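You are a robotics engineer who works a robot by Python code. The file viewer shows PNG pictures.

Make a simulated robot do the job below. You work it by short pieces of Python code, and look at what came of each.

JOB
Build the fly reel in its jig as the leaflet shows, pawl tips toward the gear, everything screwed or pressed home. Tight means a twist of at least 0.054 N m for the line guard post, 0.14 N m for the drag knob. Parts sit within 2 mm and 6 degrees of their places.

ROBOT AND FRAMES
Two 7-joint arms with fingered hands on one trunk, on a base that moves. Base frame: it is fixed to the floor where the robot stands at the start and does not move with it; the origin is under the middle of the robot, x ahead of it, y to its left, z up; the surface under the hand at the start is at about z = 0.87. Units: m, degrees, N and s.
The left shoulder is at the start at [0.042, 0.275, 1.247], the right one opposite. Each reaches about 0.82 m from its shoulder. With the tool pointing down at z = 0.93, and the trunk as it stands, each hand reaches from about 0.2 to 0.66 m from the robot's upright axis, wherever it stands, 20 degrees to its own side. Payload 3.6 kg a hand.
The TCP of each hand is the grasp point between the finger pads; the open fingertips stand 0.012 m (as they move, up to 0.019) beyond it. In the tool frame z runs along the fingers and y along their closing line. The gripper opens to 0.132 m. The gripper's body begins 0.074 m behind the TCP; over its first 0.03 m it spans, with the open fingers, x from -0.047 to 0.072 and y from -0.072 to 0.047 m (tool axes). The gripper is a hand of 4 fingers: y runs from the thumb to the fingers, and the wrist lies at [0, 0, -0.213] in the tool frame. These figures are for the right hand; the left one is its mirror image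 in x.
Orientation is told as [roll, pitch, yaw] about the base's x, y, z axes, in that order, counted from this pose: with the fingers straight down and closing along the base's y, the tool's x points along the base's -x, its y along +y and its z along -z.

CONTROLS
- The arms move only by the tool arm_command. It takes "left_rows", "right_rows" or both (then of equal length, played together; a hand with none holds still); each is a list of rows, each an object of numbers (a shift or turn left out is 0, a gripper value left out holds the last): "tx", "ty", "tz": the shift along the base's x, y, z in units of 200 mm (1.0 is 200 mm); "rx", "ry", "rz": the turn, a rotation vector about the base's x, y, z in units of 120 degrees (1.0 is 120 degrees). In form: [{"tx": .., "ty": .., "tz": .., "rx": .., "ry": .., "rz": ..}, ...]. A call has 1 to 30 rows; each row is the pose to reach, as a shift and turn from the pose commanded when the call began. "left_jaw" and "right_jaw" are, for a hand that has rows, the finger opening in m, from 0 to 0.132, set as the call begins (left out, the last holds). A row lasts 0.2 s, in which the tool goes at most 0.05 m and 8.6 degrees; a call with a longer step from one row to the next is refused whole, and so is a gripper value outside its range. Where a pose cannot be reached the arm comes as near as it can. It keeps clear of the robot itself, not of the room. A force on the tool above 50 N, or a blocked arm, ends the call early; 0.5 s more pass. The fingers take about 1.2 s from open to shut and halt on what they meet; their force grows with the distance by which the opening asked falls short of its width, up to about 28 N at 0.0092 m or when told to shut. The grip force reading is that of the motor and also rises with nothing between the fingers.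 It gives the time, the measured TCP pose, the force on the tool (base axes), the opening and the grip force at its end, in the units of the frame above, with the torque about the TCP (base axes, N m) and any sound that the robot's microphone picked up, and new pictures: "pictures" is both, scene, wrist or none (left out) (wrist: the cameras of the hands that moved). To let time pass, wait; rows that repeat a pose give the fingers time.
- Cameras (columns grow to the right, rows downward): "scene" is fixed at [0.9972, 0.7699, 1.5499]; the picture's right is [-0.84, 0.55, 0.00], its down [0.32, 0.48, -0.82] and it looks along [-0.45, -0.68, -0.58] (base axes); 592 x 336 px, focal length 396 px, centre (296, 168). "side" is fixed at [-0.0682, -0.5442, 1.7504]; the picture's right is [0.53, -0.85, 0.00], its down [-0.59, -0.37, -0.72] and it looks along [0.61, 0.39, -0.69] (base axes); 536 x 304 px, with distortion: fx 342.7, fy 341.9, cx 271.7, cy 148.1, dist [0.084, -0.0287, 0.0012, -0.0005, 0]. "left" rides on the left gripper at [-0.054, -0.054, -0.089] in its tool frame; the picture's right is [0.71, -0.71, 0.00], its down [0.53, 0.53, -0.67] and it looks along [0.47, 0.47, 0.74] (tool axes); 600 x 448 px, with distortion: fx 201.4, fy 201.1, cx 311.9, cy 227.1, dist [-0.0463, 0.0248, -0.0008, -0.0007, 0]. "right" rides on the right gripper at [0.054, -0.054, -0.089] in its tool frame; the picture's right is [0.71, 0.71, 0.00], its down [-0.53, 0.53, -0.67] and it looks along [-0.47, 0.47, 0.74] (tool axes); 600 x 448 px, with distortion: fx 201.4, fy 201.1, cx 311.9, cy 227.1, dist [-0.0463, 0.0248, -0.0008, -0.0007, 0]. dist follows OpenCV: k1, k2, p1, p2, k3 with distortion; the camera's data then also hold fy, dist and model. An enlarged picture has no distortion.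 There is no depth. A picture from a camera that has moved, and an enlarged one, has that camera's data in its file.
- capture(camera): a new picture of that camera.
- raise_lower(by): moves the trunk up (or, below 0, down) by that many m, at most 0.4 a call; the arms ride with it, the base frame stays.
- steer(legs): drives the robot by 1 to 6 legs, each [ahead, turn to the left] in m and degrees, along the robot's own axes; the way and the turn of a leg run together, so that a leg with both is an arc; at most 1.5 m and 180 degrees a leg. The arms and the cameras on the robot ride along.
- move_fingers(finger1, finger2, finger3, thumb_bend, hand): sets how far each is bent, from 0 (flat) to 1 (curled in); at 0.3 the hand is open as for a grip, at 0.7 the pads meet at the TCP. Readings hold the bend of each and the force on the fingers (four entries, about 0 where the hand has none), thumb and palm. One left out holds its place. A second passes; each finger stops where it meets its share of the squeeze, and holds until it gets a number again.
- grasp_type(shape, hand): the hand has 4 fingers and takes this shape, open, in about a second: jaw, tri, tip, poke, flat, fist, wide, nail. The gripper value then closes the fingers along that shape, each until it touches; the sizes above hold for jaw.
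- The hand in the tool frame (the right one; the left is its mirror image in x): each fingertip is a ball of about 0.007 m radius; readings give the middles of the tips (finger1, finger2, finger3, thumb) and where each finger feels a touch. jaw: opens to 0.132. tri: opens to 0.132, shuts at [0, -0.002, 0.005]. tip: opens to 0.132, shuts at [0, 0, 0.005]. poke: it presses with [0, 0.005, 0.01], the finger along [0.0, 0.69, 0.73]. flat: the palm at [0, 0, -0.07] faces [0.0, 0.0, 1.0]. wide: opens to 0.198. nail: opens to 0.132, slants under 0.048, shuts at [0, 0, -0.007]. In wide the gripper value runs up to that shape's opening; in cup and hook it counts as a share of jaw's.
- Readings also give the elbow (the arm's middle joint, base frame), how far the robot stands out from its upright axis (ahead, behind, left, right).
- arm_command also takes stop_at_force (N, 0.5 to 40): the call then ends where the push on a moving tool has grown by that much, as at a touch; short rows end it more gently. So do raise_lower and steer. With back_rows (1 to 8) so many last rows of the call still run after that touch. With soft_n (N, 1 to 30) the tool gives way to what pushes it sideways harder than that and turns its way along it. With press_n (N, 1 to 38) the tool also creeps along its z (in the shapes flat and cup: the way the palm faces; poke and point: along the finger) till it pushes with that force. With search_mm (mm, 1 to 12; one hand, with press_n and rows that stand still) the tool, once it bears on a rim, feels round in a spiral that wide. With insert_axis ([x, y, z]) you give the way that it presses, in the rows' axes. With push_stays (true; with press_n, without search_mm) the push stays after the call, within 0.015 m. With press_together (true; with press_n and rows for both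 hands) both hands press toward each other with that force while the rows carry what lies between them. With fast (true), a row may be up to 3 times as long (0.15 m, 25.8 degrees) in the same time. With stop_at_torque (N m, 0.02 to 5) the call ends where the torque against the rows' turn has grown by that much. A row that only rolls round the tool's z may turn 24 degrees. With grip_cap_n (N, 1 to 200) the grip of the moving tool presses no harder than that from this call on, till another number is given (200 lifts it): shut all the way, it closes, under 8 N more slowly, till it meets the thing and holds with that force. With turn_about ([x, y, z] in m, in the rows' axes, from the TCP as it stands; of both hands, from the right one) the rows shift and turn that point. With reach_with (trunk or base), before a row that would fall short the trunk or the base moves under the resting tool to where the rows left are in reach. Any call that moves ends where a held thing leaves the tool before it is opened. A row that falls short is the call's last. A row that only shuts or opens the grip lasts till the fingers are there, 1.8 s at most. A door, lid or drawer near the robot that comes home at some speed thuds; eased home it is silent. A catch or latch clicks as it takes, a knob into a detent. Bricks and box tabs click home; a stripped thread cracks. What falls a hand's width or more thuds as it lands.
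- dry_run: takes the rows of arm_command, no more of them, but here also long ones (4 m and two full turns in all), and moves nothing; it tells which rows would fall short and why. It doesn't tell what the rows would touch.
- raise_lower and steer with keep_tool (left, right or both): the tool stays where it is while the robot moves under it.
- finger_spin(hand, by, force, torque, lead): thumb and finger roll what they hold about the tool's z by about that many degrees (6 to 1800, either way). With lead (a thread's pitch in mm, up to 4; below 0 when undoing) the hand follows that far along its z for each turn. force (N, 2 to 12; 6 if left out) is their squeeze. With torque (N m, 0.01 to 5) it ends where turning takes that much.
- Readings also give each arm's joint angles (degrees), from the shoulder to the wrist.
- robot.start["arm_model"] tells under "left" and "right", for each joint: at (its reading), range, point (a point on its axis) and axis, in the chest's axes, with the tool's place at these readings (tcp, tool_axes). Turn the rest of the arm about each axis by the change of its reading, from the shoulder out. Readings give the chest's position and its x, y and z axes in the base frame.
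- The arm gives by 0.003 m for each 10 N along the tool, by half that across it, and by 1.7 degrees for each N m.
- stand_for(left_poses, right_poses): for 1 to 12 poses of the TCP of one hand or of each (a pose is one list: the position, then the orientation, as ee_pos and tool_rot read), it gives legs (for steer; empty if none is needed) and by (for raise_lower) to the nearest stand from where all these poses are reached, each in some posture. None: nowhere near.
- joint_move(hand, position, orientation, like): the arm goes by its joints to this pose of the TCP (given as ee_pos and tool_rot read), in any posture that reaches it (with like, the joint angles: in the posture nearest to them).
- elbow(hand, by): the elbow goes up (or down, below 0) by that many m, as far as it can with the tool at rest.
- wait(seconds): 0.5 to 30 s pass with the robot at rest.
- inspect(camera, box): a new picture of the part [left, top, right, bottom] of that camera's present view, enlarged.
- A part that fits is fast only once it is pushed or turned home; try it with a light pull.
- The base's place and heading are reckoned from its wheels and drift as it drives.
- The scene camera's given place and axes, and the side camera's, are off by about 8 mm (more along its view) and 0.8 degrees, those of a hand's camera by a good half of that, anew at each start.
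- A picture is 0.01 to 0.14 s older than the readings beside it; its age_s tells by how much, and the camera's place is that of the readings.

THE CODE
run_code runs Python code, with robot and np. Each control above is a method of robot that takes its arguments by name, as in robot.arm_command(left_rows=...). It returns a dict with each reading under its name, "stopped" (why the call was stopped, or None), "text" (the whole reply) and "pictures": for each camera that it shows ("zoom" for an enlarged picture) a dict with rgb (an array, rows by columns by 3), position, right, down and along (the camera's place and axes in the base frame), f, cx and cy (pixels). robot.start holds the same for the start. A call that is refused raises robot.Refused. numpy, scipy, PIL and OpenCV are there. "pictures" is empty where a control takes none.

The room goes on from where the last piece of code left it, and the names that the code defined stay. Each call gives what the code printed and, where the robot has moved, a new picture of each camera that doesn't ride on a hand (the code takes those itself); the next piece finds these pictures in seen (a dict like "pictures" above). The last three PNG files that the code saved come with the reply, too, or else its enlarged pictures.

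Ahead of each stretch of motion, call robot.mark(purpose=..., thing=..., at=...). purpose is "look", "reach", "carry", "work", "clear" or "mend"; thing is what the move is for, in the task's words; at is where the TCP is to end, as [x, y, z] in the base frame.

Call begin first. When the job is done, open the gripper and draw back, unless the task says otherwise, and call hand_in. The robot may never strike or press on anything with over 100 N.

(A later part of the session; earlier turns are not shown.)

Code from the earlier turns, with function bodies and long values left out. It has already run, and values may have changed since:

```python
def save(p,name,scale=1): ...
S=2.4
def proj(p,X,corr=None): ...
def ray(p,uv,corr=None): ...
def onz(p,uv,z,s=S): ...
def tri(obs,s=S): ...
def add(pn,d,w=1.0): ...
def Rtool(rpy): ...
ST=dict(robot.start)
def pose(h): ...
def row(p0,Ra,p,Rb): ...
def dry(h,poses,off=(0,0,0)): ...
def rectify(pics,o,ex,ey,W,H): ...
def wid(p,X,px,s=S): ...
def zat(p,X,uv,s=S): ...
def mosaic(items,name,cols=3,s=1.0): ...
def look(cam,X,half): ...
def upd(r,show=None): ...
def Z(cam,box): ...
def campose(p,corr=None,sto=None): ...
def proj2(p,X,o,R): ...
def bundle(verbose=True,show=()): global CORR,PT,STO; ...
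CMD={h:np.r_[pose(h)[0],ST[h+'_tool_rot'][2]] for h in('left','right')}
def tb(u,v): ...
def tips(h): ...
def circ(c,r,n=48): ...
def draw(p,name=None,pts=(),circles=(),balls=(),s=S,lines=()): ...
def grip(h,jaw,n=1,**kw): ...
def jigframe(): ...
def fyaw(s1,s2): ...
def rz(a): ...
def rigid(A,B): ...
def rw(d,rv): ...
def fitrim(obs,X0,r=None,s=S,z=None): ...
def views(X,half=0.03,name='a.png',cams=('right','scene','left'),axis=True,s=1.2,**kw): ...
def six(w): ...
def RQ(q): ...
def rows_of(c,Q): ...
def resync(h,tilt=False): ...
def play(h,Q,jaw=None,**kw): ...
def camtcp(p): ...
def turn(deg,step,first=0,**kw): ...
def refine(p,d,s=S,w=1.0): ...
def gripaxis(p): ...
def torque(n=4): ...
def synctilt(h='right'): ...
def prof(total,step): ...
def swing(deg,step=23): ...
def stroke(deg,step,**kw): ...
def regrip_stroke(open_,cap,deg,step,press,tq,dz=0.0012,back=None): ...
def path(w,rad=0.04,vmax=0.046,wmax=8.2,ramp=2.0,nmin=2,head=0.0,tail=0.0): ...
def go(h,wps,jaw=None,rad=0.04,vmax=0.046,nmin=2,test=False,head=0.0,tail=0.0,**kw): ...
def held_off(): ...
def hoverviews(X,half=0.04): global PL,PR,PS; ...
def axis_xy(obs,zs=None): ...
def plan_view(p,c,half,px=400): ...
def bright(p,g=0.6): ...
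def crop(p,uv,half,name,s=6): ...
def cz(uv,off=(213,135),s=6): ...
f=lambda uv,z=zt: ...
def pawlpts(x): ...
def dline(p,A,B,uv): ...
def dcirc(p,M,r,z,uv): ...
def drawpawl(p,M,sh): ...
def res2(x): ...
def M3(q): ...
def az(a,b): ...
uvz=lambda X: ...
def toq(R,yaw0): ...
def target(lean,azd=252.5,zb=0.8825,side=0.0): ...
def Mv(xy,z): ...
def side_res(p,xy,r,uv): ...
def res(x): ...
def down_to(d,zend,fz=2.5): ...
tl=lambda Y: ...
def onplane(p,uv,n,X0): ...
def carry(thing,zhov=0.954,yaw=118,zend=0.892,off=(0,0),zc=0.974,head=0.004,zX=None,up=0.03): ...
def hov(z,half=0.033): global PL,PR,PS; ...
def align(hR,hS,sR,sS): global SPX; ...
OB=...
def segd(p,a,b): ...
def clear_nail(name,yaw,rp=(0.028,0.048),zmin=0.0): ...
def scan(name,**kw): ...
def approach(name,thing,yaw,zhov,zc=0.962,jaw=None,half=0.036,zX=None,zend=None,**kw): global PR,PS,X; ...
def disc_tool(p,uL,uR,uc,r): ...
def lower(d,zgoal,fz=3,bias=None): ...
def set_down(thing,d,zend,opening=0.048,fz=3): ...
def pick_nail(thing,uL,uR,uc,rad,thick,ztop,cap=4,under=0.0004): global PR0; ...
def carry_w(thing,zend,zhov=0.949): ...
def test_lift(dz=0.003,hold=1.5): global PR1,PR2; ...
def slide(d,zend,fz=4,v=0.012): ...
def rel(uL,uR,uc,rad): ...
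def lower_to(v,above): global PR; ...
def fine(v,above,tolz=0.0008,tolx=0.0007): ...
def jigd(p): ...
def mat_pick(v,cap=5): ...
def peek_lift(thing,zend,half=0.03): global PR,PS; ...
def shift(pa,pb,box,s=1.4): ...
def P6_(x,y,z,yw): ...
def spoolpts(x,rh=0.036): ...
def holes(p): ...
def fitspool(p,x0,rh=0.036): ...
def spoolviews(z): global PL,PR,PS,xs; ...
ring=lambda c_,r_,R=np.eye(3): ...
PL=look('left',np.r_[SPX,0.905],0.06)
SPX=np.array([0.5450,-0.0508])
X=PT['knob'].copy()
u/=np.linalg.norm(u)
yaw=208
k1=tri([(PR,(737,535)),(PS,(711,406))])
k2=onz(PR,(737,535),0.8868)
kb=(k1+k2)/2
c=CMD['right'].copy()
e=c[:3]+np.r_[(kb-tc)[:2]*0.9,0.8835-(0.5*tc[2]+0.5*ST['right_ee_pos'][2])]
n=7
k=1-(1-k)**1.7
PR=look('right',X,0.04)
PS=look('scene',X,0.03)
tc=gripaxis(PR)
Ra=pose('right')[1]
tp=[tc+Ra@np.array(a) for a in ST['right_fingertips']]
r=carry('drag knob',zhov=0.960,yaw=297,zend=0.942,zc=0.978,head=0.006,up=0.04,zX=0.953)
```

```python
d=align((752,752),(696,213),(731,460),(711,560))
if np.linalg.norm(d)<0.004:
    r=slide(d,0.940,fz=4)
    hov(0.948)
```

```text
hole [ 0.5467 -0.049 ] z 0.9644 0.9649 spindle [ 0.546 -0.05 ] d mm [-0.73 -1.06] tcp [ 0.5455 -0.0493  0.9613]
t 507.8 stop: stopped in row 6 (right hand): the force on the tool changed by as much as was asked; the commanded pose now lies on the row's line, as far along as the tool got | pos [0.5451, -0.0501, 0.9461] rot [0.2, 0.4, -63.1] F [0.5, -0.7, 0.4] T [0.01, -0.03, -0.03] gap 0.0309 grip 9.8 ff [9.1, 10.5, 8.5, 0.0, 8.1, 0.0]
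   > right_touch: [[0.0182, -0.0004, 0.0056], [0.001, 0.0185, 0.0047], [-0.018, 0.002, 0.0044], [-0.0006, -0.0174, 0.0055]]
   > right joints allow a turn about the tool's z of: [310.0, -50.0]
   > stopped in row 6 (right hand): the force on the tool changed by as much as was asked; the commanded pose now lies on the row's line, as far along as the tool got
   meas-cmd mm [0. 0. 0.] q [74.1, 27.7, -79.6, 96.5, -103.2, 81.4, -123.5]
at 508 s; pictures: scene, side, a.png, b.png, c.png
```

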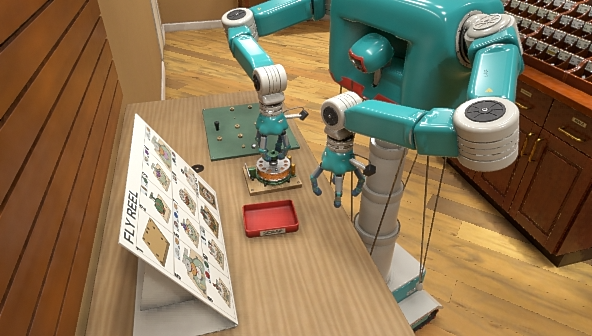

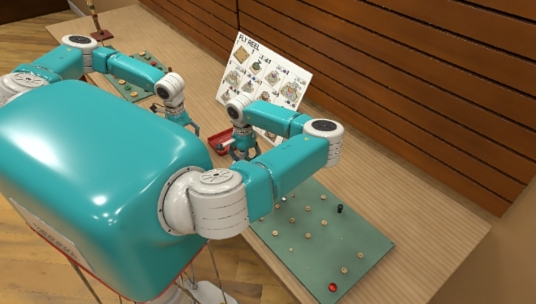

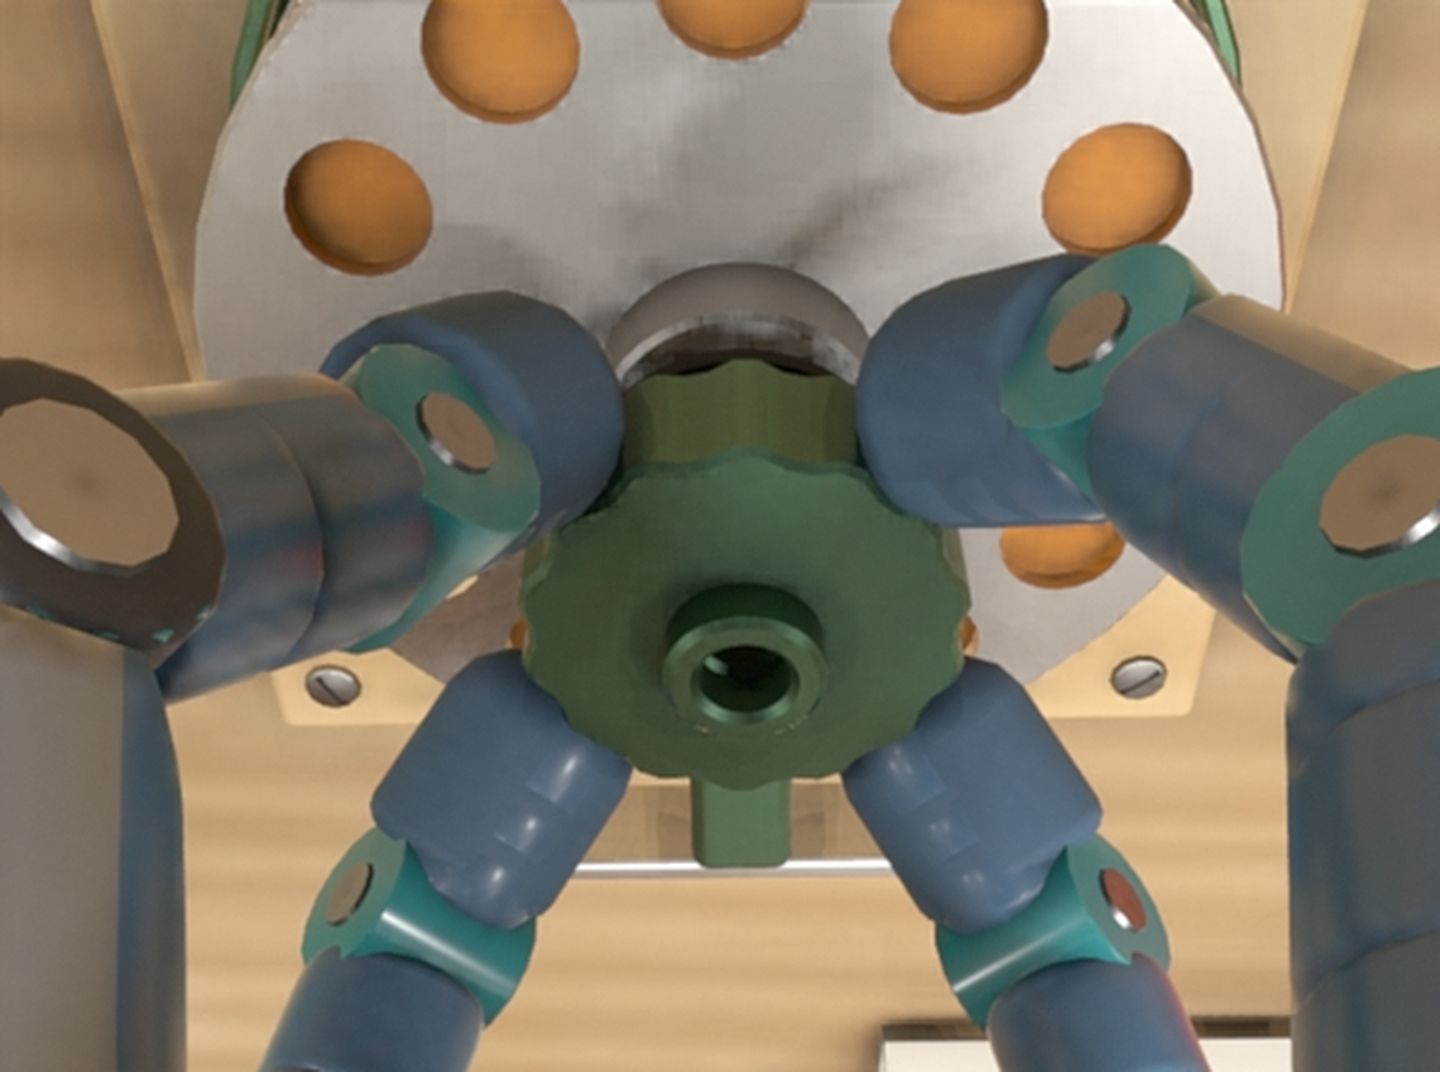

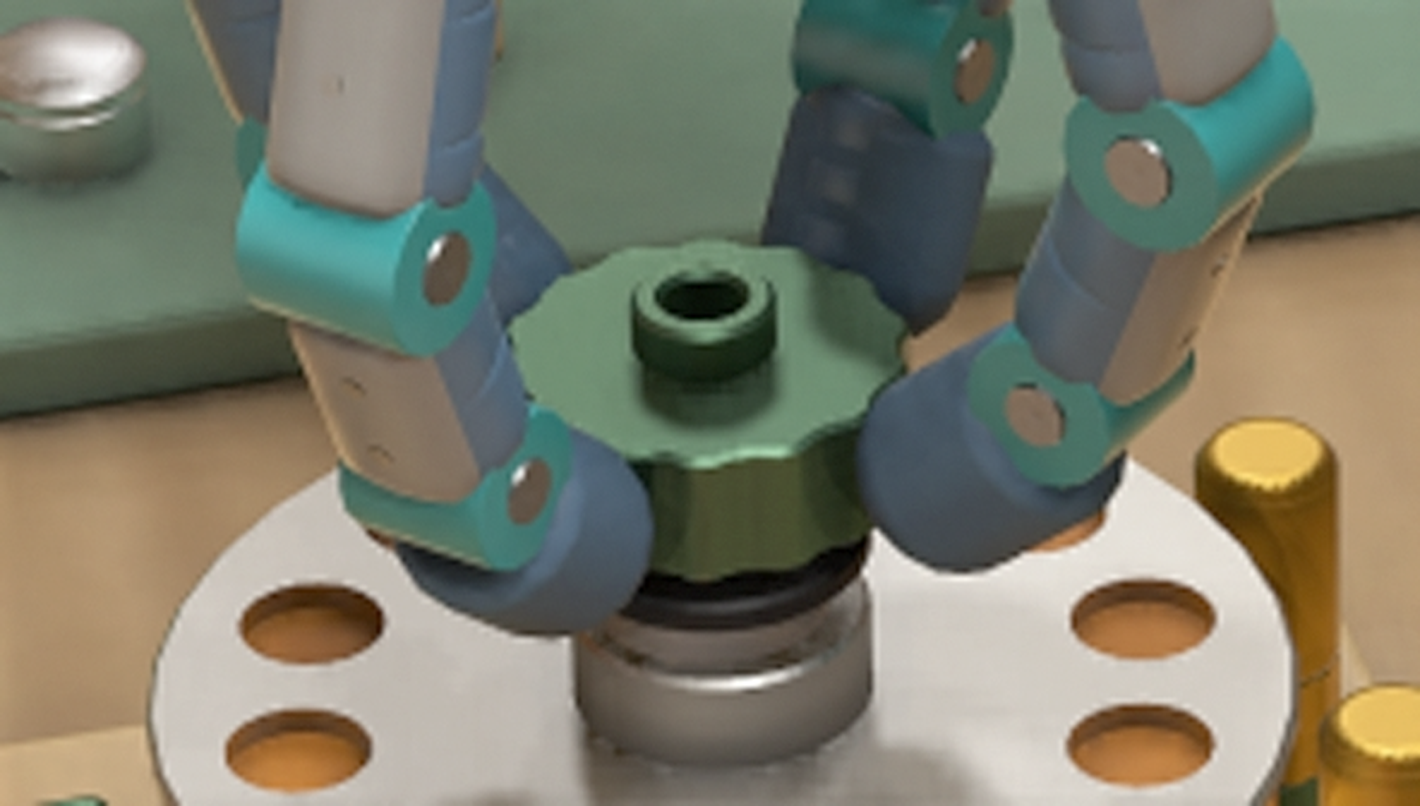

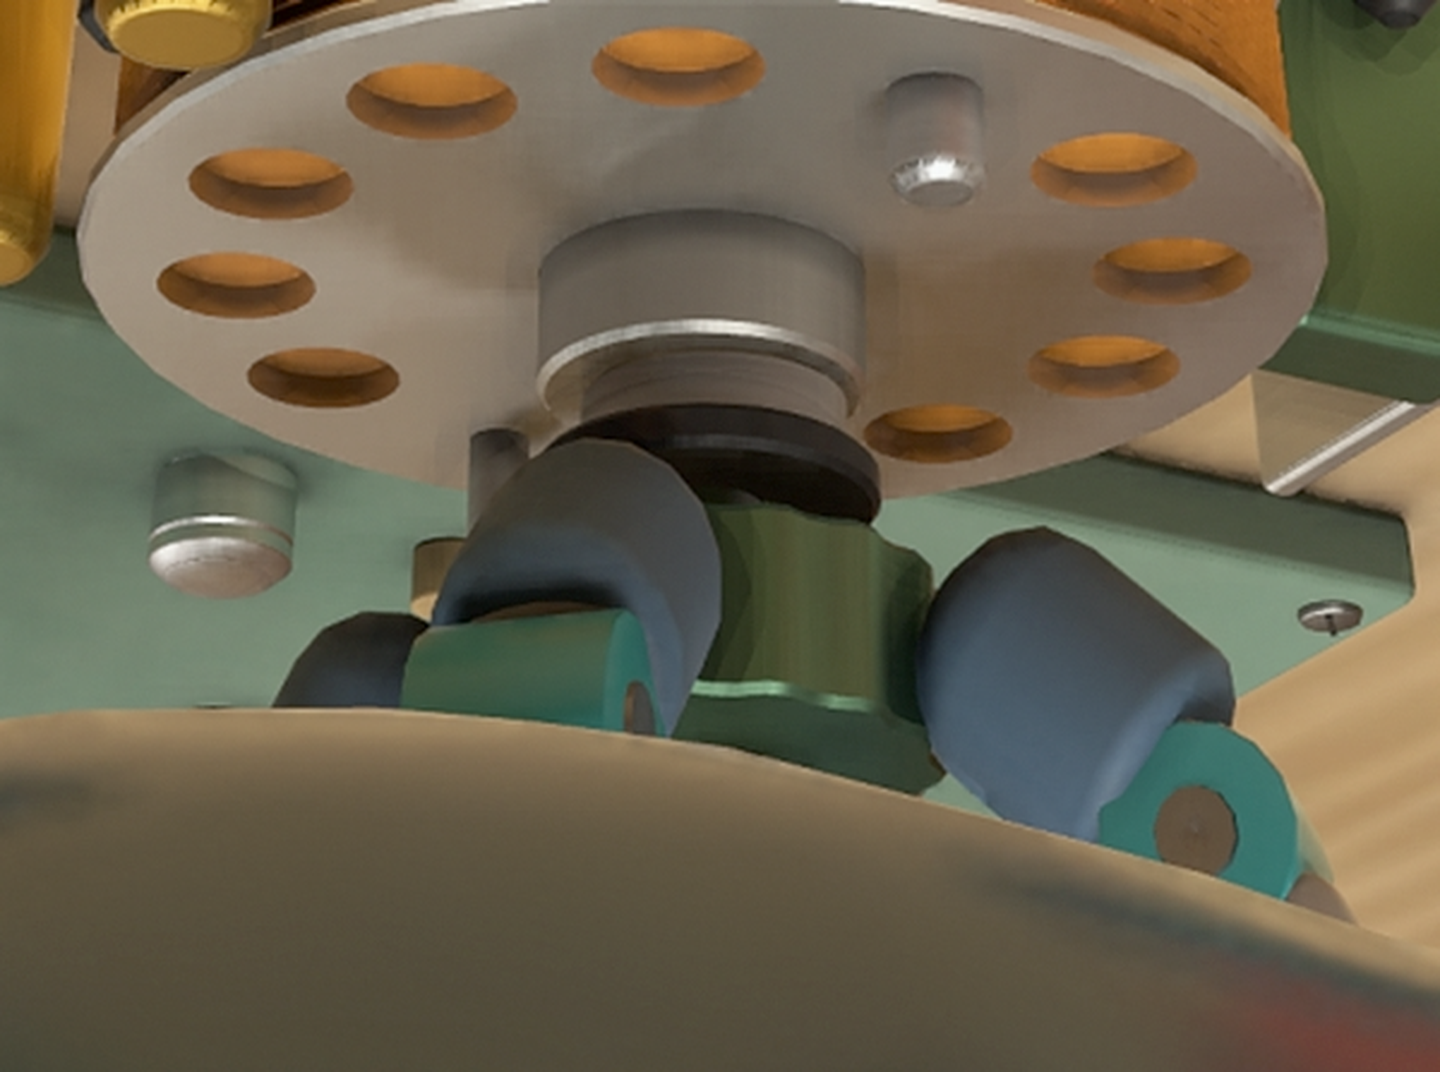

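```python
robot.mark(purpose='work',thing='drag knob',at=[SPX[0],SPX[1],0.942])
PL0=PL; PS0=PS
r=stroke(-270,18,press_n=4,stop_at_torque=0.10)
hov(0.948)
```

```text
t 511.7 stop: None | pos [0.5464, -0.0508, 0.946] rot [0.3, 0.1, 26.9] F [0.8, -0.8, 2.7] T [0.03, -0.01, 0.02] gap 0.0313 grip 10.2 ff [8.2, 8.9, 8.6, 0.1, 9.0, 0.0]
   > right_touch: [[0.0168, -0.001, 0.0037], [0.0007, 0.0173, 0.0047], [-0.0169, 0.0011, 0.0039], [-0.0003, -0.0169, 0.0045]]
   > right joints allow a turn about the tool's z of: [40.0, -320.0]
   yaw 26.899999999999977 q7 135.6
at 512 s; pictures: scene, side, a.png, b.png, c.png
```

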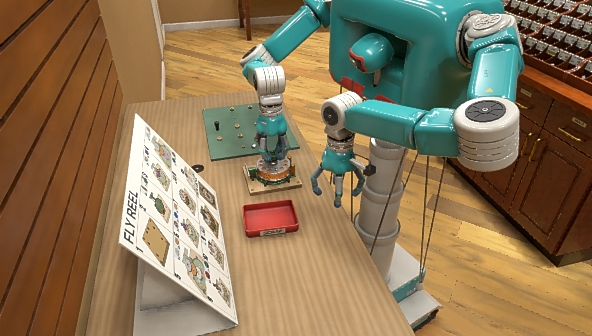

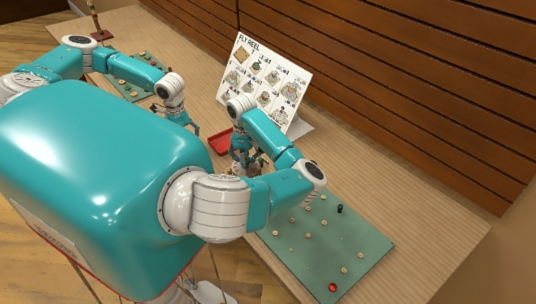

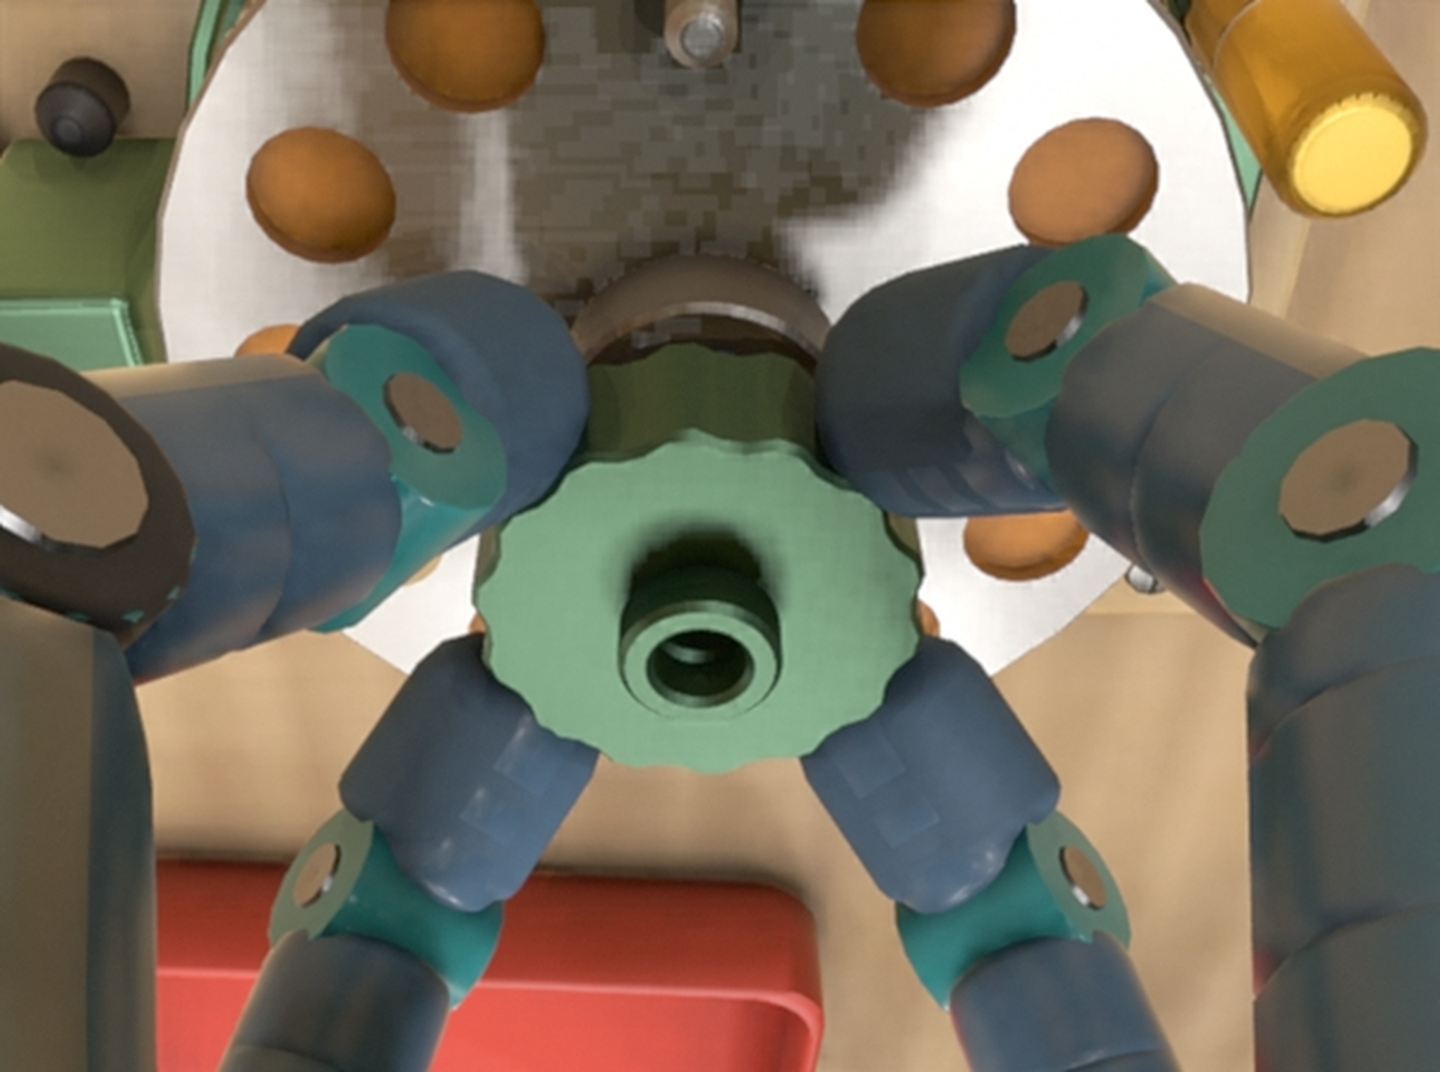

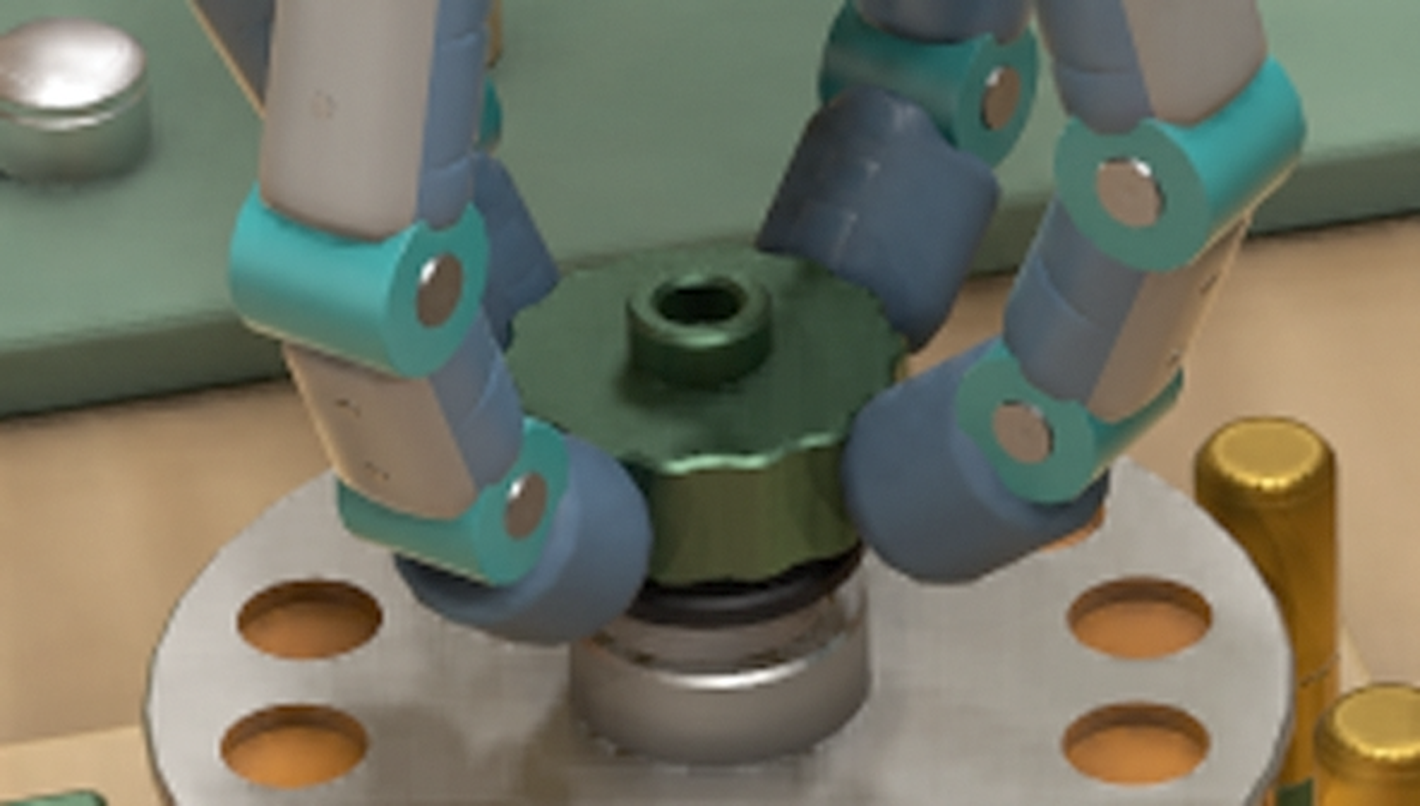

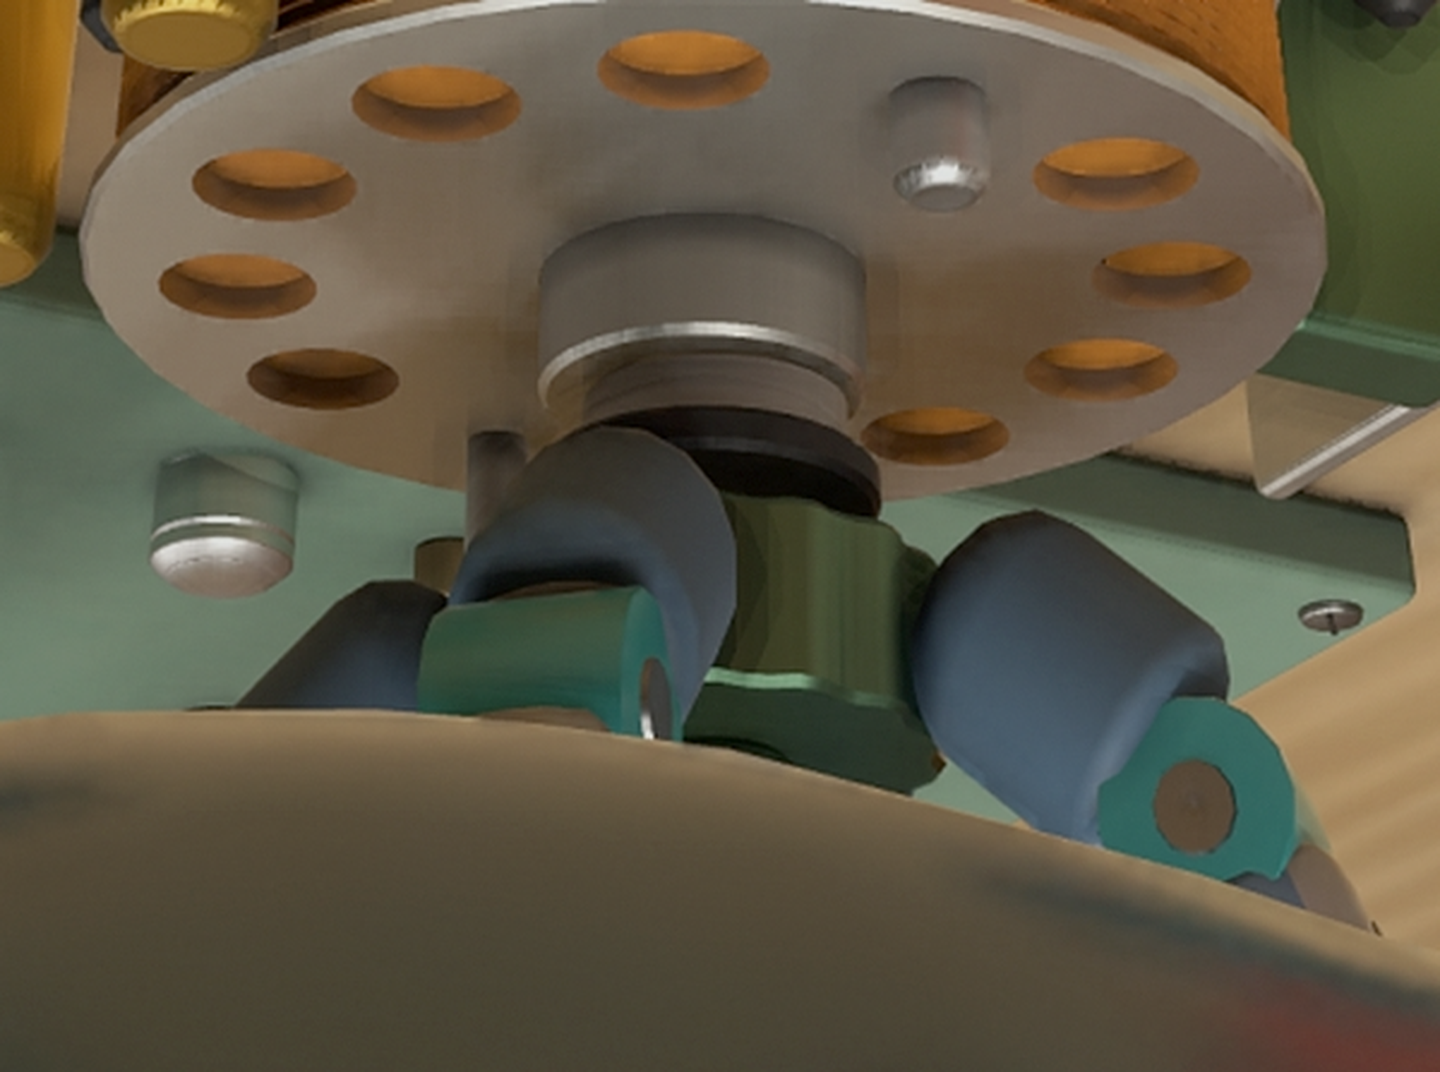

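```python
for i in range(2):
    r=regrip_stroke(0.044,12,-270,20,4,0.10)
    if r['stopped']: break
hov(0.948)
```

```text
t 513.1 stop: None | pos [0.5446, -0.0504, 0.9443] rot [0.3, 0.2, 26.9] F [0.7, -0.5, 0.3] T [0.02, 0.01, -0.02] gap 0.0433 grip 0.1 ff [0.0, 0.0, 0.0, 0.0, 0.1, 0.0]
   > left_mean force: [-0.26, -0.01, -0.15]
   > right_mean force: [0.32, -0.22, 1.66]
   > right joints allow a turn about the tool's z of: [40.0, -320.0]
   tips mm [[28.0, -0.4, 5.0], [0.1, 27.3, 5.2], [-28.4, -0.2, 5.6], [-0.3, -28.9, 6.4]]
t 516.9 stop: None | pos [0.5473, -0.0506, 0.9458] rot [0.2, 0.2, -62.8] F [0.2, 0.2, -0.4] T [0.01, 0.01, -0.01] gap 0.0435 grip 0.0 ff [0.1, 0.1, 0.0, 0.1, 0.0, 0.1]
   > right joints allow a turn about the tool's z of: [310.0, -50.0]
t 518.4 stop: None | pos [0.5457, -0.0522, 0.9462] rot [0.2, 0.2, -63.0] F [0.1, 0.5, -0.2] T [-0.03, 0.02, 0.0] gap 0.0288 grip 8.3 ff [7.2, 7.2, 5.8, 0.1, 8.3, 0.0]
   > left_mean force: [-0.2, -0.16, 0.2]
   > right_mean force: [-0.42, 0.13, 0.24]
   > right_touch: [[0.018, -0.0006, 0.0049], [0.0013, 0.0173, 0.0053], [-0.0162, 0.0011, 0.0052], [-0.0012, -0.0164, 0.0052]]
   > right joints allow a turn about the tool's z of: [310.0, -50.0]
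   tips mm [[21.7, -0.3, 5.3], [0.2, 23.6, 5.2], [-21.5, 0.3, 4.9], [-0.2, -20.0, 5.2]]
t 522.0 stop: None | pos [0.5463, -0.0533, 0.9437] rot [0.1, 0.1, 27.0] F [-0.5, -2.2, 3.3] T [-0.02, -0.02, 0.05] gap 0.028 grip 12.0 ff [11.0, 10.4, 10.0, 0.1, 12.3, 0.0]
   > right_touch: [[0.0176, -0.0004, 0.0048], [0.001, 0.0174, 0.004], [-0.0159, 0.0018, 0.0033], [-0.0017, -0.0163, 0.0054]]
   > right joints allow a turn about the tool's z of: [40.0, -320.0]
   yaw 27.0 q7 139.8
t 524.0 stop: None | pos [0.5468, -0.0513, 0.9433] rot [0.0, 0.1, 26.7] F [-0.8, -0.2, -0.5] T [-0.01, 0.01, -0.01] gap 0.045 grip 0.0 ff [0.0, 0.1, 0.1, 0.0, 0.1, 0.0]
   > left_mean force: [0.32, 0.01, 0.05]
   > right_mean force: [0.02, -0.66, 1.34]
   > right joints allow a turn about the tool's z of: [40.0, -320.0]
   tips mm [[28.2, 0.0, 5.3], [-0.7, 28.8, 4.3], [-27.9, 0.4, 5.3], [0.1, -28.6, 4.5]]
t 527.7 stop: None | pos [0.5458, -0.0514, 0.9436] rot [0.3, 0.2, -62.9] F [-0.9, -0.3, -0.3] T [0.01, 0.01, -0.01] gap 0.0449 grip 0.0 ff [0.0, 0.0, 0.0, 0.1, 0.0, 0.1]
   > right joints allow a turn about the tool's z of: [310.0, -50.0]
t 528.8 stop: None | pos [0.5447, -0.0507, 0.9438] rot [0.3, 0.2, -62.9] F [-0.2, -0.2, 0.5] T [-0.02, 0.01, -0.08] gap 0.0302 grip 8.7 ff [5.3, 4.2, 4.8, 0.0, 4.9, 0.0]
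   > left_mean force: [0.17, -0.05, 0.01]
   > right_mean force: [-0.25, -0.23, 0.51]
   > right_touch: [[0.0174, -0.0009, 0.0061], [0.0013, 0.0173, 0.0048], [-0.0163, 0.0008, 0.0046], [-0.0011, -0.017, 0.0047]]
   > right joints allow a turn about the tool's z of: [310.0, -50.0]
   tips mm [[21.8, -0.4, 5.5], [0.5, 22.2, 5.8], [-21.0, 0.1, 5.2], [0.1, -21.5, 4.8]]
t 532.2 stop: None | pos [0.5455, -0.0519, 0.9419] rot [0.2, 0.1, 27.1] F [-0.2, -1.8, 3.9] T [-0.02, -0.02, 0.06] gap 0.0302 grip 12.0 ff [11.1, 9.3, 9.7, 0.0, 11.3, 0.0]
   > right_touch: [[0.0166, -0.0011, 0.004], [0.0008, 0.0172, 0.0039], [-0.0161, 0.001, 0.0035], [-0.0008, -0.0167, 0.0054]]
   > right joints allow a turn about the tool's z of: [40.0, -320.0]
   yaw 27.0 q7 141.1
at 532 s; pictures: scene, side, a.png, b.png, c.png
```

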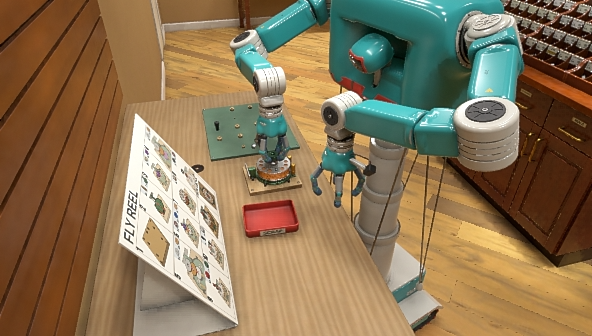

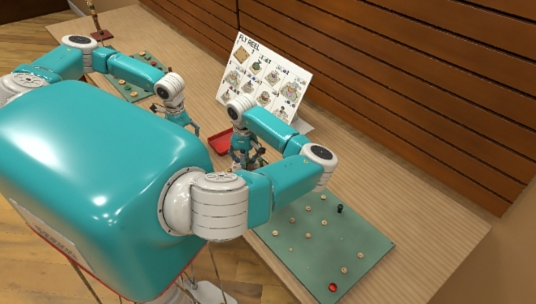

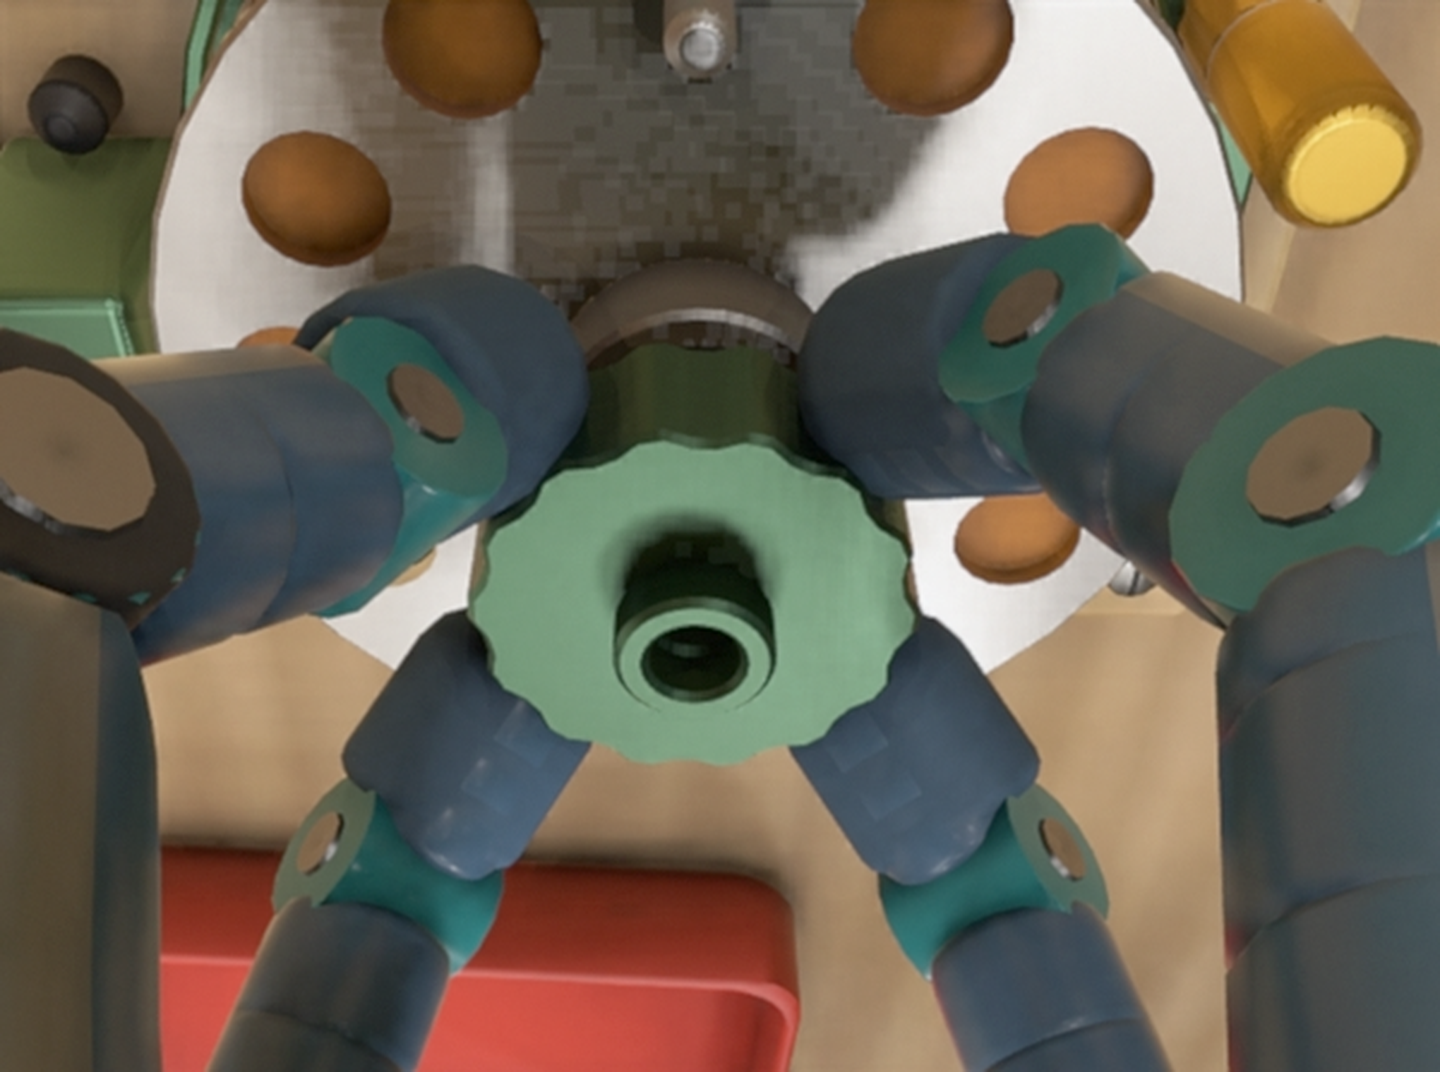

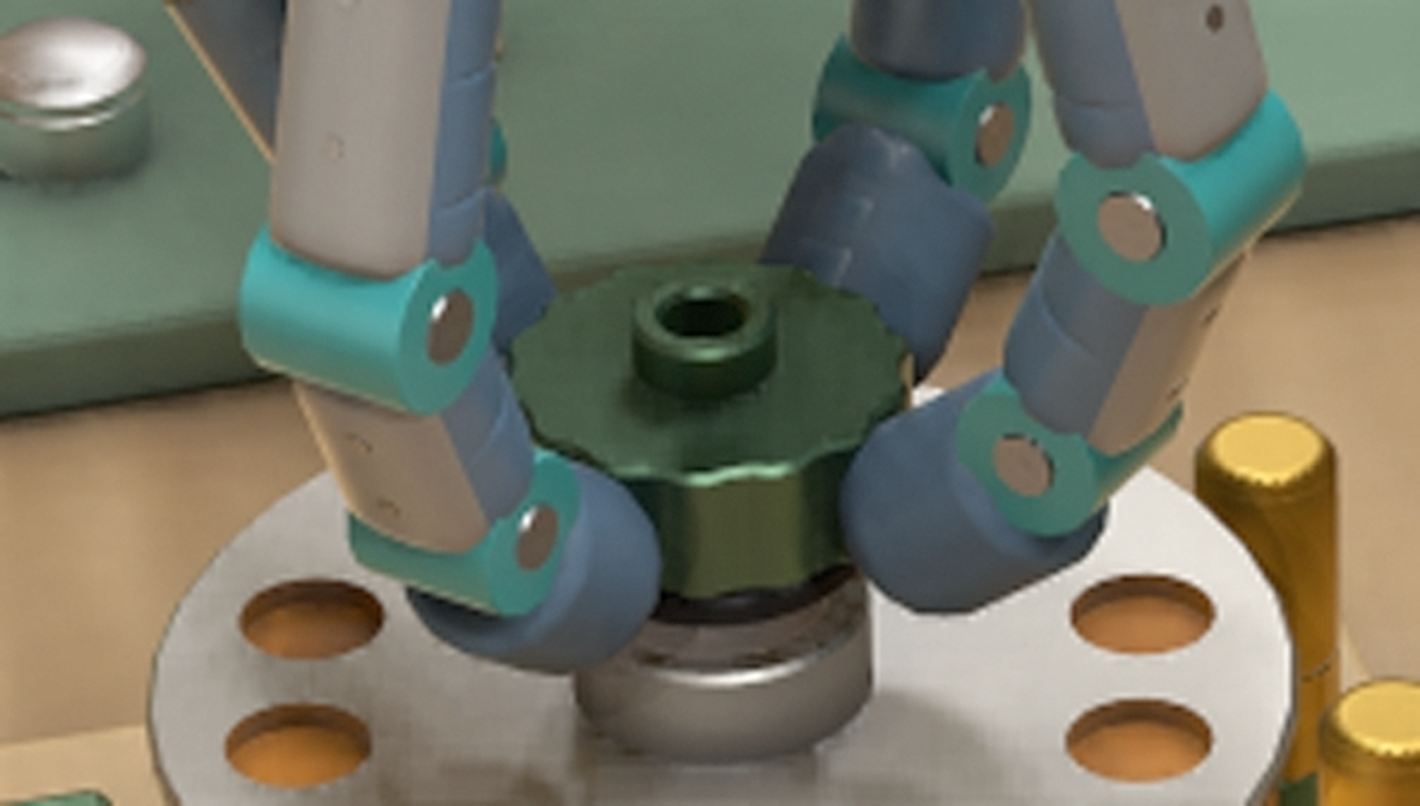

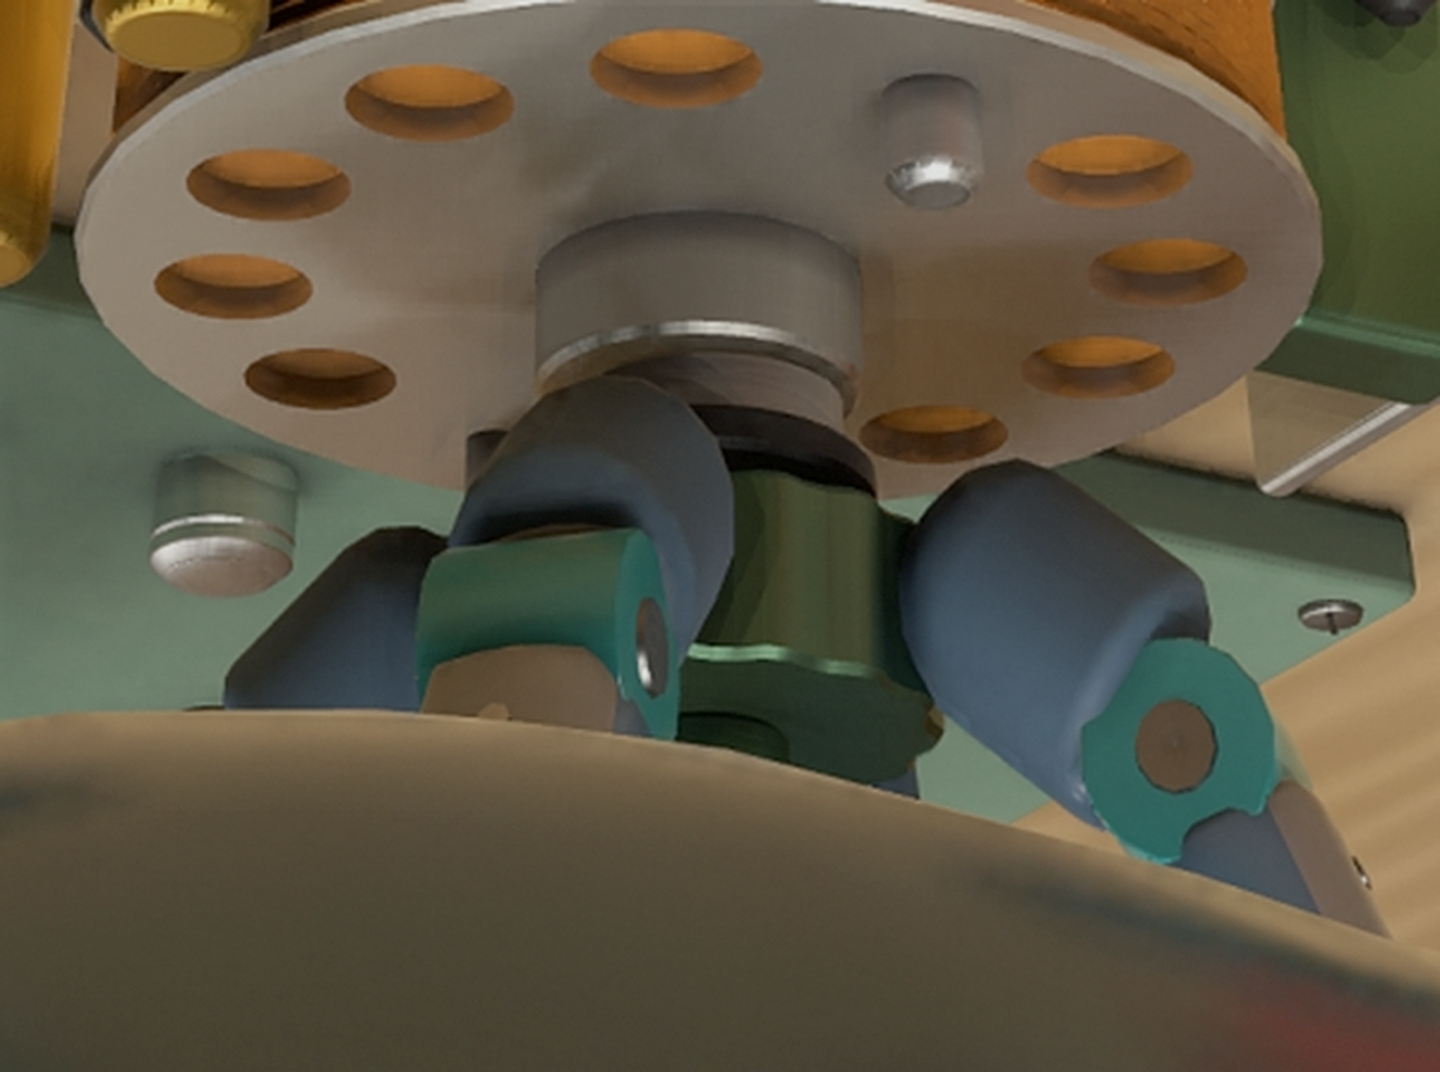

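```python
def zedge(p,C,r,uv):
    "height at which a level circle of radius r about C has its near edge at pixel uv"
    o,dv=ray(p,np.array(uv)/S); a=dv[:2]@dv[:2]; b=2*(o[:2]-C)@dv[:2]; c_=(o[:2]-C)@(o[:2]-C)-r*r
    t=(-b-np.sqrt(b*b-4*a*c_))/(2*a); return (o+dv*t)[2]
C=np.array([0.5448,-0.0515])
print('hub top',zedge(PL,C,0.0125,(700,322)),'washer bottom',zedge(PL,C,0.013,(745,408)),'washer top',zedge(PL,C,0.0127,(745,446)),'knob bottom',zedge(PL,C,0.0168,(770,471)),'knob top',zedge(PL,C,0.0165,(770,657)))
print('first: knob bottom',zedge(PL0,C,0.0168,(770,504)),'top',zedge(PL0,C,0.0165,(770,694)))
print('scene: washer bottom',zedge(PS,C,0.013,(720,624)),'knob bottom',zedge(PS,C,0.0168,(750,594)),'knob top',zedge(PS,C,0.0165,(750,468)),'hub top',zedge(PS,C,0.0125,(722,686)))
```

```text
hub top 0.9219222553656697 washer bottom 0.9279783182941567 washer top 0.9304344711082315 knob bottom 0.9334627610671649 knob top 0.9452023909901833
first: knob bottom 0.9355427063926263 top 0.9473828878205139
scene: washer bottom 0.9263432893984463 knob bottom 0.931582134182583 knob top 0.9435855034467712 hub top 0.9198705155338958
at 532 s; pictures: none, as the robot has not moved
```

```python
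for i,dz in enumerate((0.0028,0.0018)):
    r=regrip_stroke(0.044,12,-270,20,3.5,0.11,dz=dz)
    if r['stopped']: break
hov(0.946)
```

```text
t 533.8 stop: None | pos [0.546, -0.0509, 0.9418] rot [0.3, 0.1, 27.2] F [0.6, 0.7, -0.3] T [0.02, -0.02, 0.02] gap 0.0443 grip 0.0 ff [0.0, 0.0, 0.0, 0.0, 0.1, 0.0]
   > left_mean force: [0.03, -0.19, 0.27]
   > right_mean force: [-0.04, -0.57, 1.24]
   > right joints allow a turn about the tool's z of: [40.0, -320.0]
   tips mm [[27.1, -0.4, 4.9], [-0.2, 27.8, 4.9], [-27.8, 0.2, 5.1], [0.3, -29.2, 4.8]]
t 537.5 stop: None | pos [0.545, -0.0513, 0.9423] rot [0.3, 0.3, -62.7] F [-0.2, 0.2, 0.3] T [-0.02, 0.0, 0.02] gap 0.0439 grip 0.1 ff [0.1, 0.0, 0.0, 0.0, 0.0, 0.0]
   > right joints allow a turn about the tool's z of: [310.0, -50.0]
t 538.6 stop: None | pos [0.545, -0.051, 0.9422] rot [0.2, 0.3, -62.9] F [0.4, 0.5, -0.3] T [-0.01, 0.02, -0.05] gap 0.0287 grip 12.3 ff [5.5, 6.7, 4.9, 0.0, 6.2, 0.1]
   > left_mean force: [-0.09, 0.18, 0.0]
   > right_mean force: [-0.15, -0.03, 0.24]
   > right_touch: [[0.0169, -0.001, 0.005], [0.0008, 0.0161, 0.0062], [-0.0172, 0.0002, 0.0049], [-0.0009, -0.0167, 0.0054]]
   > right joints allow a turn about the tool's z of: [310.0, -50.0]
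   tips mm [[21.1, -0.7, 4.3], [0.0, 20.8, 6.0], [-21.0, -0.4, 5.1], [-0.4, -21.5, 5.6]]
t 542.0 stop: None | pos [0.5451, -0.0513, 0.9408] rot [0.1, 0.4, 27.1] F [-0.6, -0.6, 3.7] T [0.02, -0.01, 0.04] gap 0.0294 grip 11.8 ff [10.3, 11.8, 10.3, 0.1, 12.0, 0.0]
   > right_touch: [[0.0169, 0.0006, 0.0046], [-0.0007, 0.0175, 0.0052], [-0.017, -0.0001, 0.0045], [0.0002, -0.016, 0.0045]]
   > right joints allow a turn about the tool's z of: [40.0, -320.0]
   yaw 27.0 q7 141.6
t 543.6 stop: None | pos [0.5454, -0.05, 0.9404] rot [0.2, 0.4, 27.1] F [-0.1, 0.1, 0.1] T [-0.03, -0.01, 0.0] gap 0.0435 grip 0.1 ff [0.1, 0.1, 0.0, 0.1, 0.1, 0.1]
   > left_mean force: [0.03, -0.23, -0.06]
   > right_mean force: [-0.01, -0.52, 1.54]
   > right joints allow a turn about the tool's z of: [40.0, -320.0]
   tips mm [[28.2, -0.4, 5.1], [-0.4, 28.2, 6.0], [-27.8, -0.2, 4.6], [0.2, -29.1, 5.2]]
t 547.4 stop: None | pos [0.5466, -0.0507, 0.9418] rot [0.3, 0.5, -62.7] F [0.1, -0.2, -0.3] T [0.0, 0.0, 0.01] gap 0.0434 grip 0.1 ff [0.0, 0.0, 0.0, 0.0, 0.0, 0.0]
   > right joints allow a turn about the tool's z of: [310.0, -50.0]
t 548.5 stop: None | pos [0.5469, -0.0509, 0.9416] rot [0.4, 0.4, -63.1] F [0.6, -0.2, 1.2] T [0.0, 0.0, -0.04] gap 0.0281 grip 11.9 ff [5.8, 6.9, 6.8, 0.1, 6.8, 0.1]
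   > left_mean force: [-0.2, 0.11, -0.15]
   > right_mean force: [0.4, -0.37, 0.52]
   > right_touch: [[0.0175, -0.0007, 0.0058], [0.0007, 0.0158, 0.0047], [-0.0157, 0.0003, 0.0044], [-0.0007, -0.0169, 0.0049]]
   > right joints allow a turn about the tool's z of: [310.0, -50.0]
   tips mm [[21.2, 0.2, 5.3], [-0.6, 21.2, 4.6], [-21.3, -0.1, 4.5], [-0.4, -21.0, 5.5]]
t 551.9 stop: None | pos [0.5452, -0.0507, 0.9408] rot [0.4, 0.2, 26.9] F [0.2, -0.3, 3.4] T [-0.03, -0.01, 0.07] gap 0.0285 grip 12.0 ff [10.6, 11.6, 11.0, 0.0, 11.9, 0.0]
   > right_touch: [[0.0172, -0.0003, 0.0029], [0.0003, 0.0158, 0.0057], [-0.0161, -0.0001, 0.0048], [0.0001, -0.0176, 0.005]]
   > right joints allow a turn about the tool's z of: [40.0, -320.0]
   yaw 27.0 q7 142.2
at 552 s; pictures: scene, side, a.png, b.png, c.png
```

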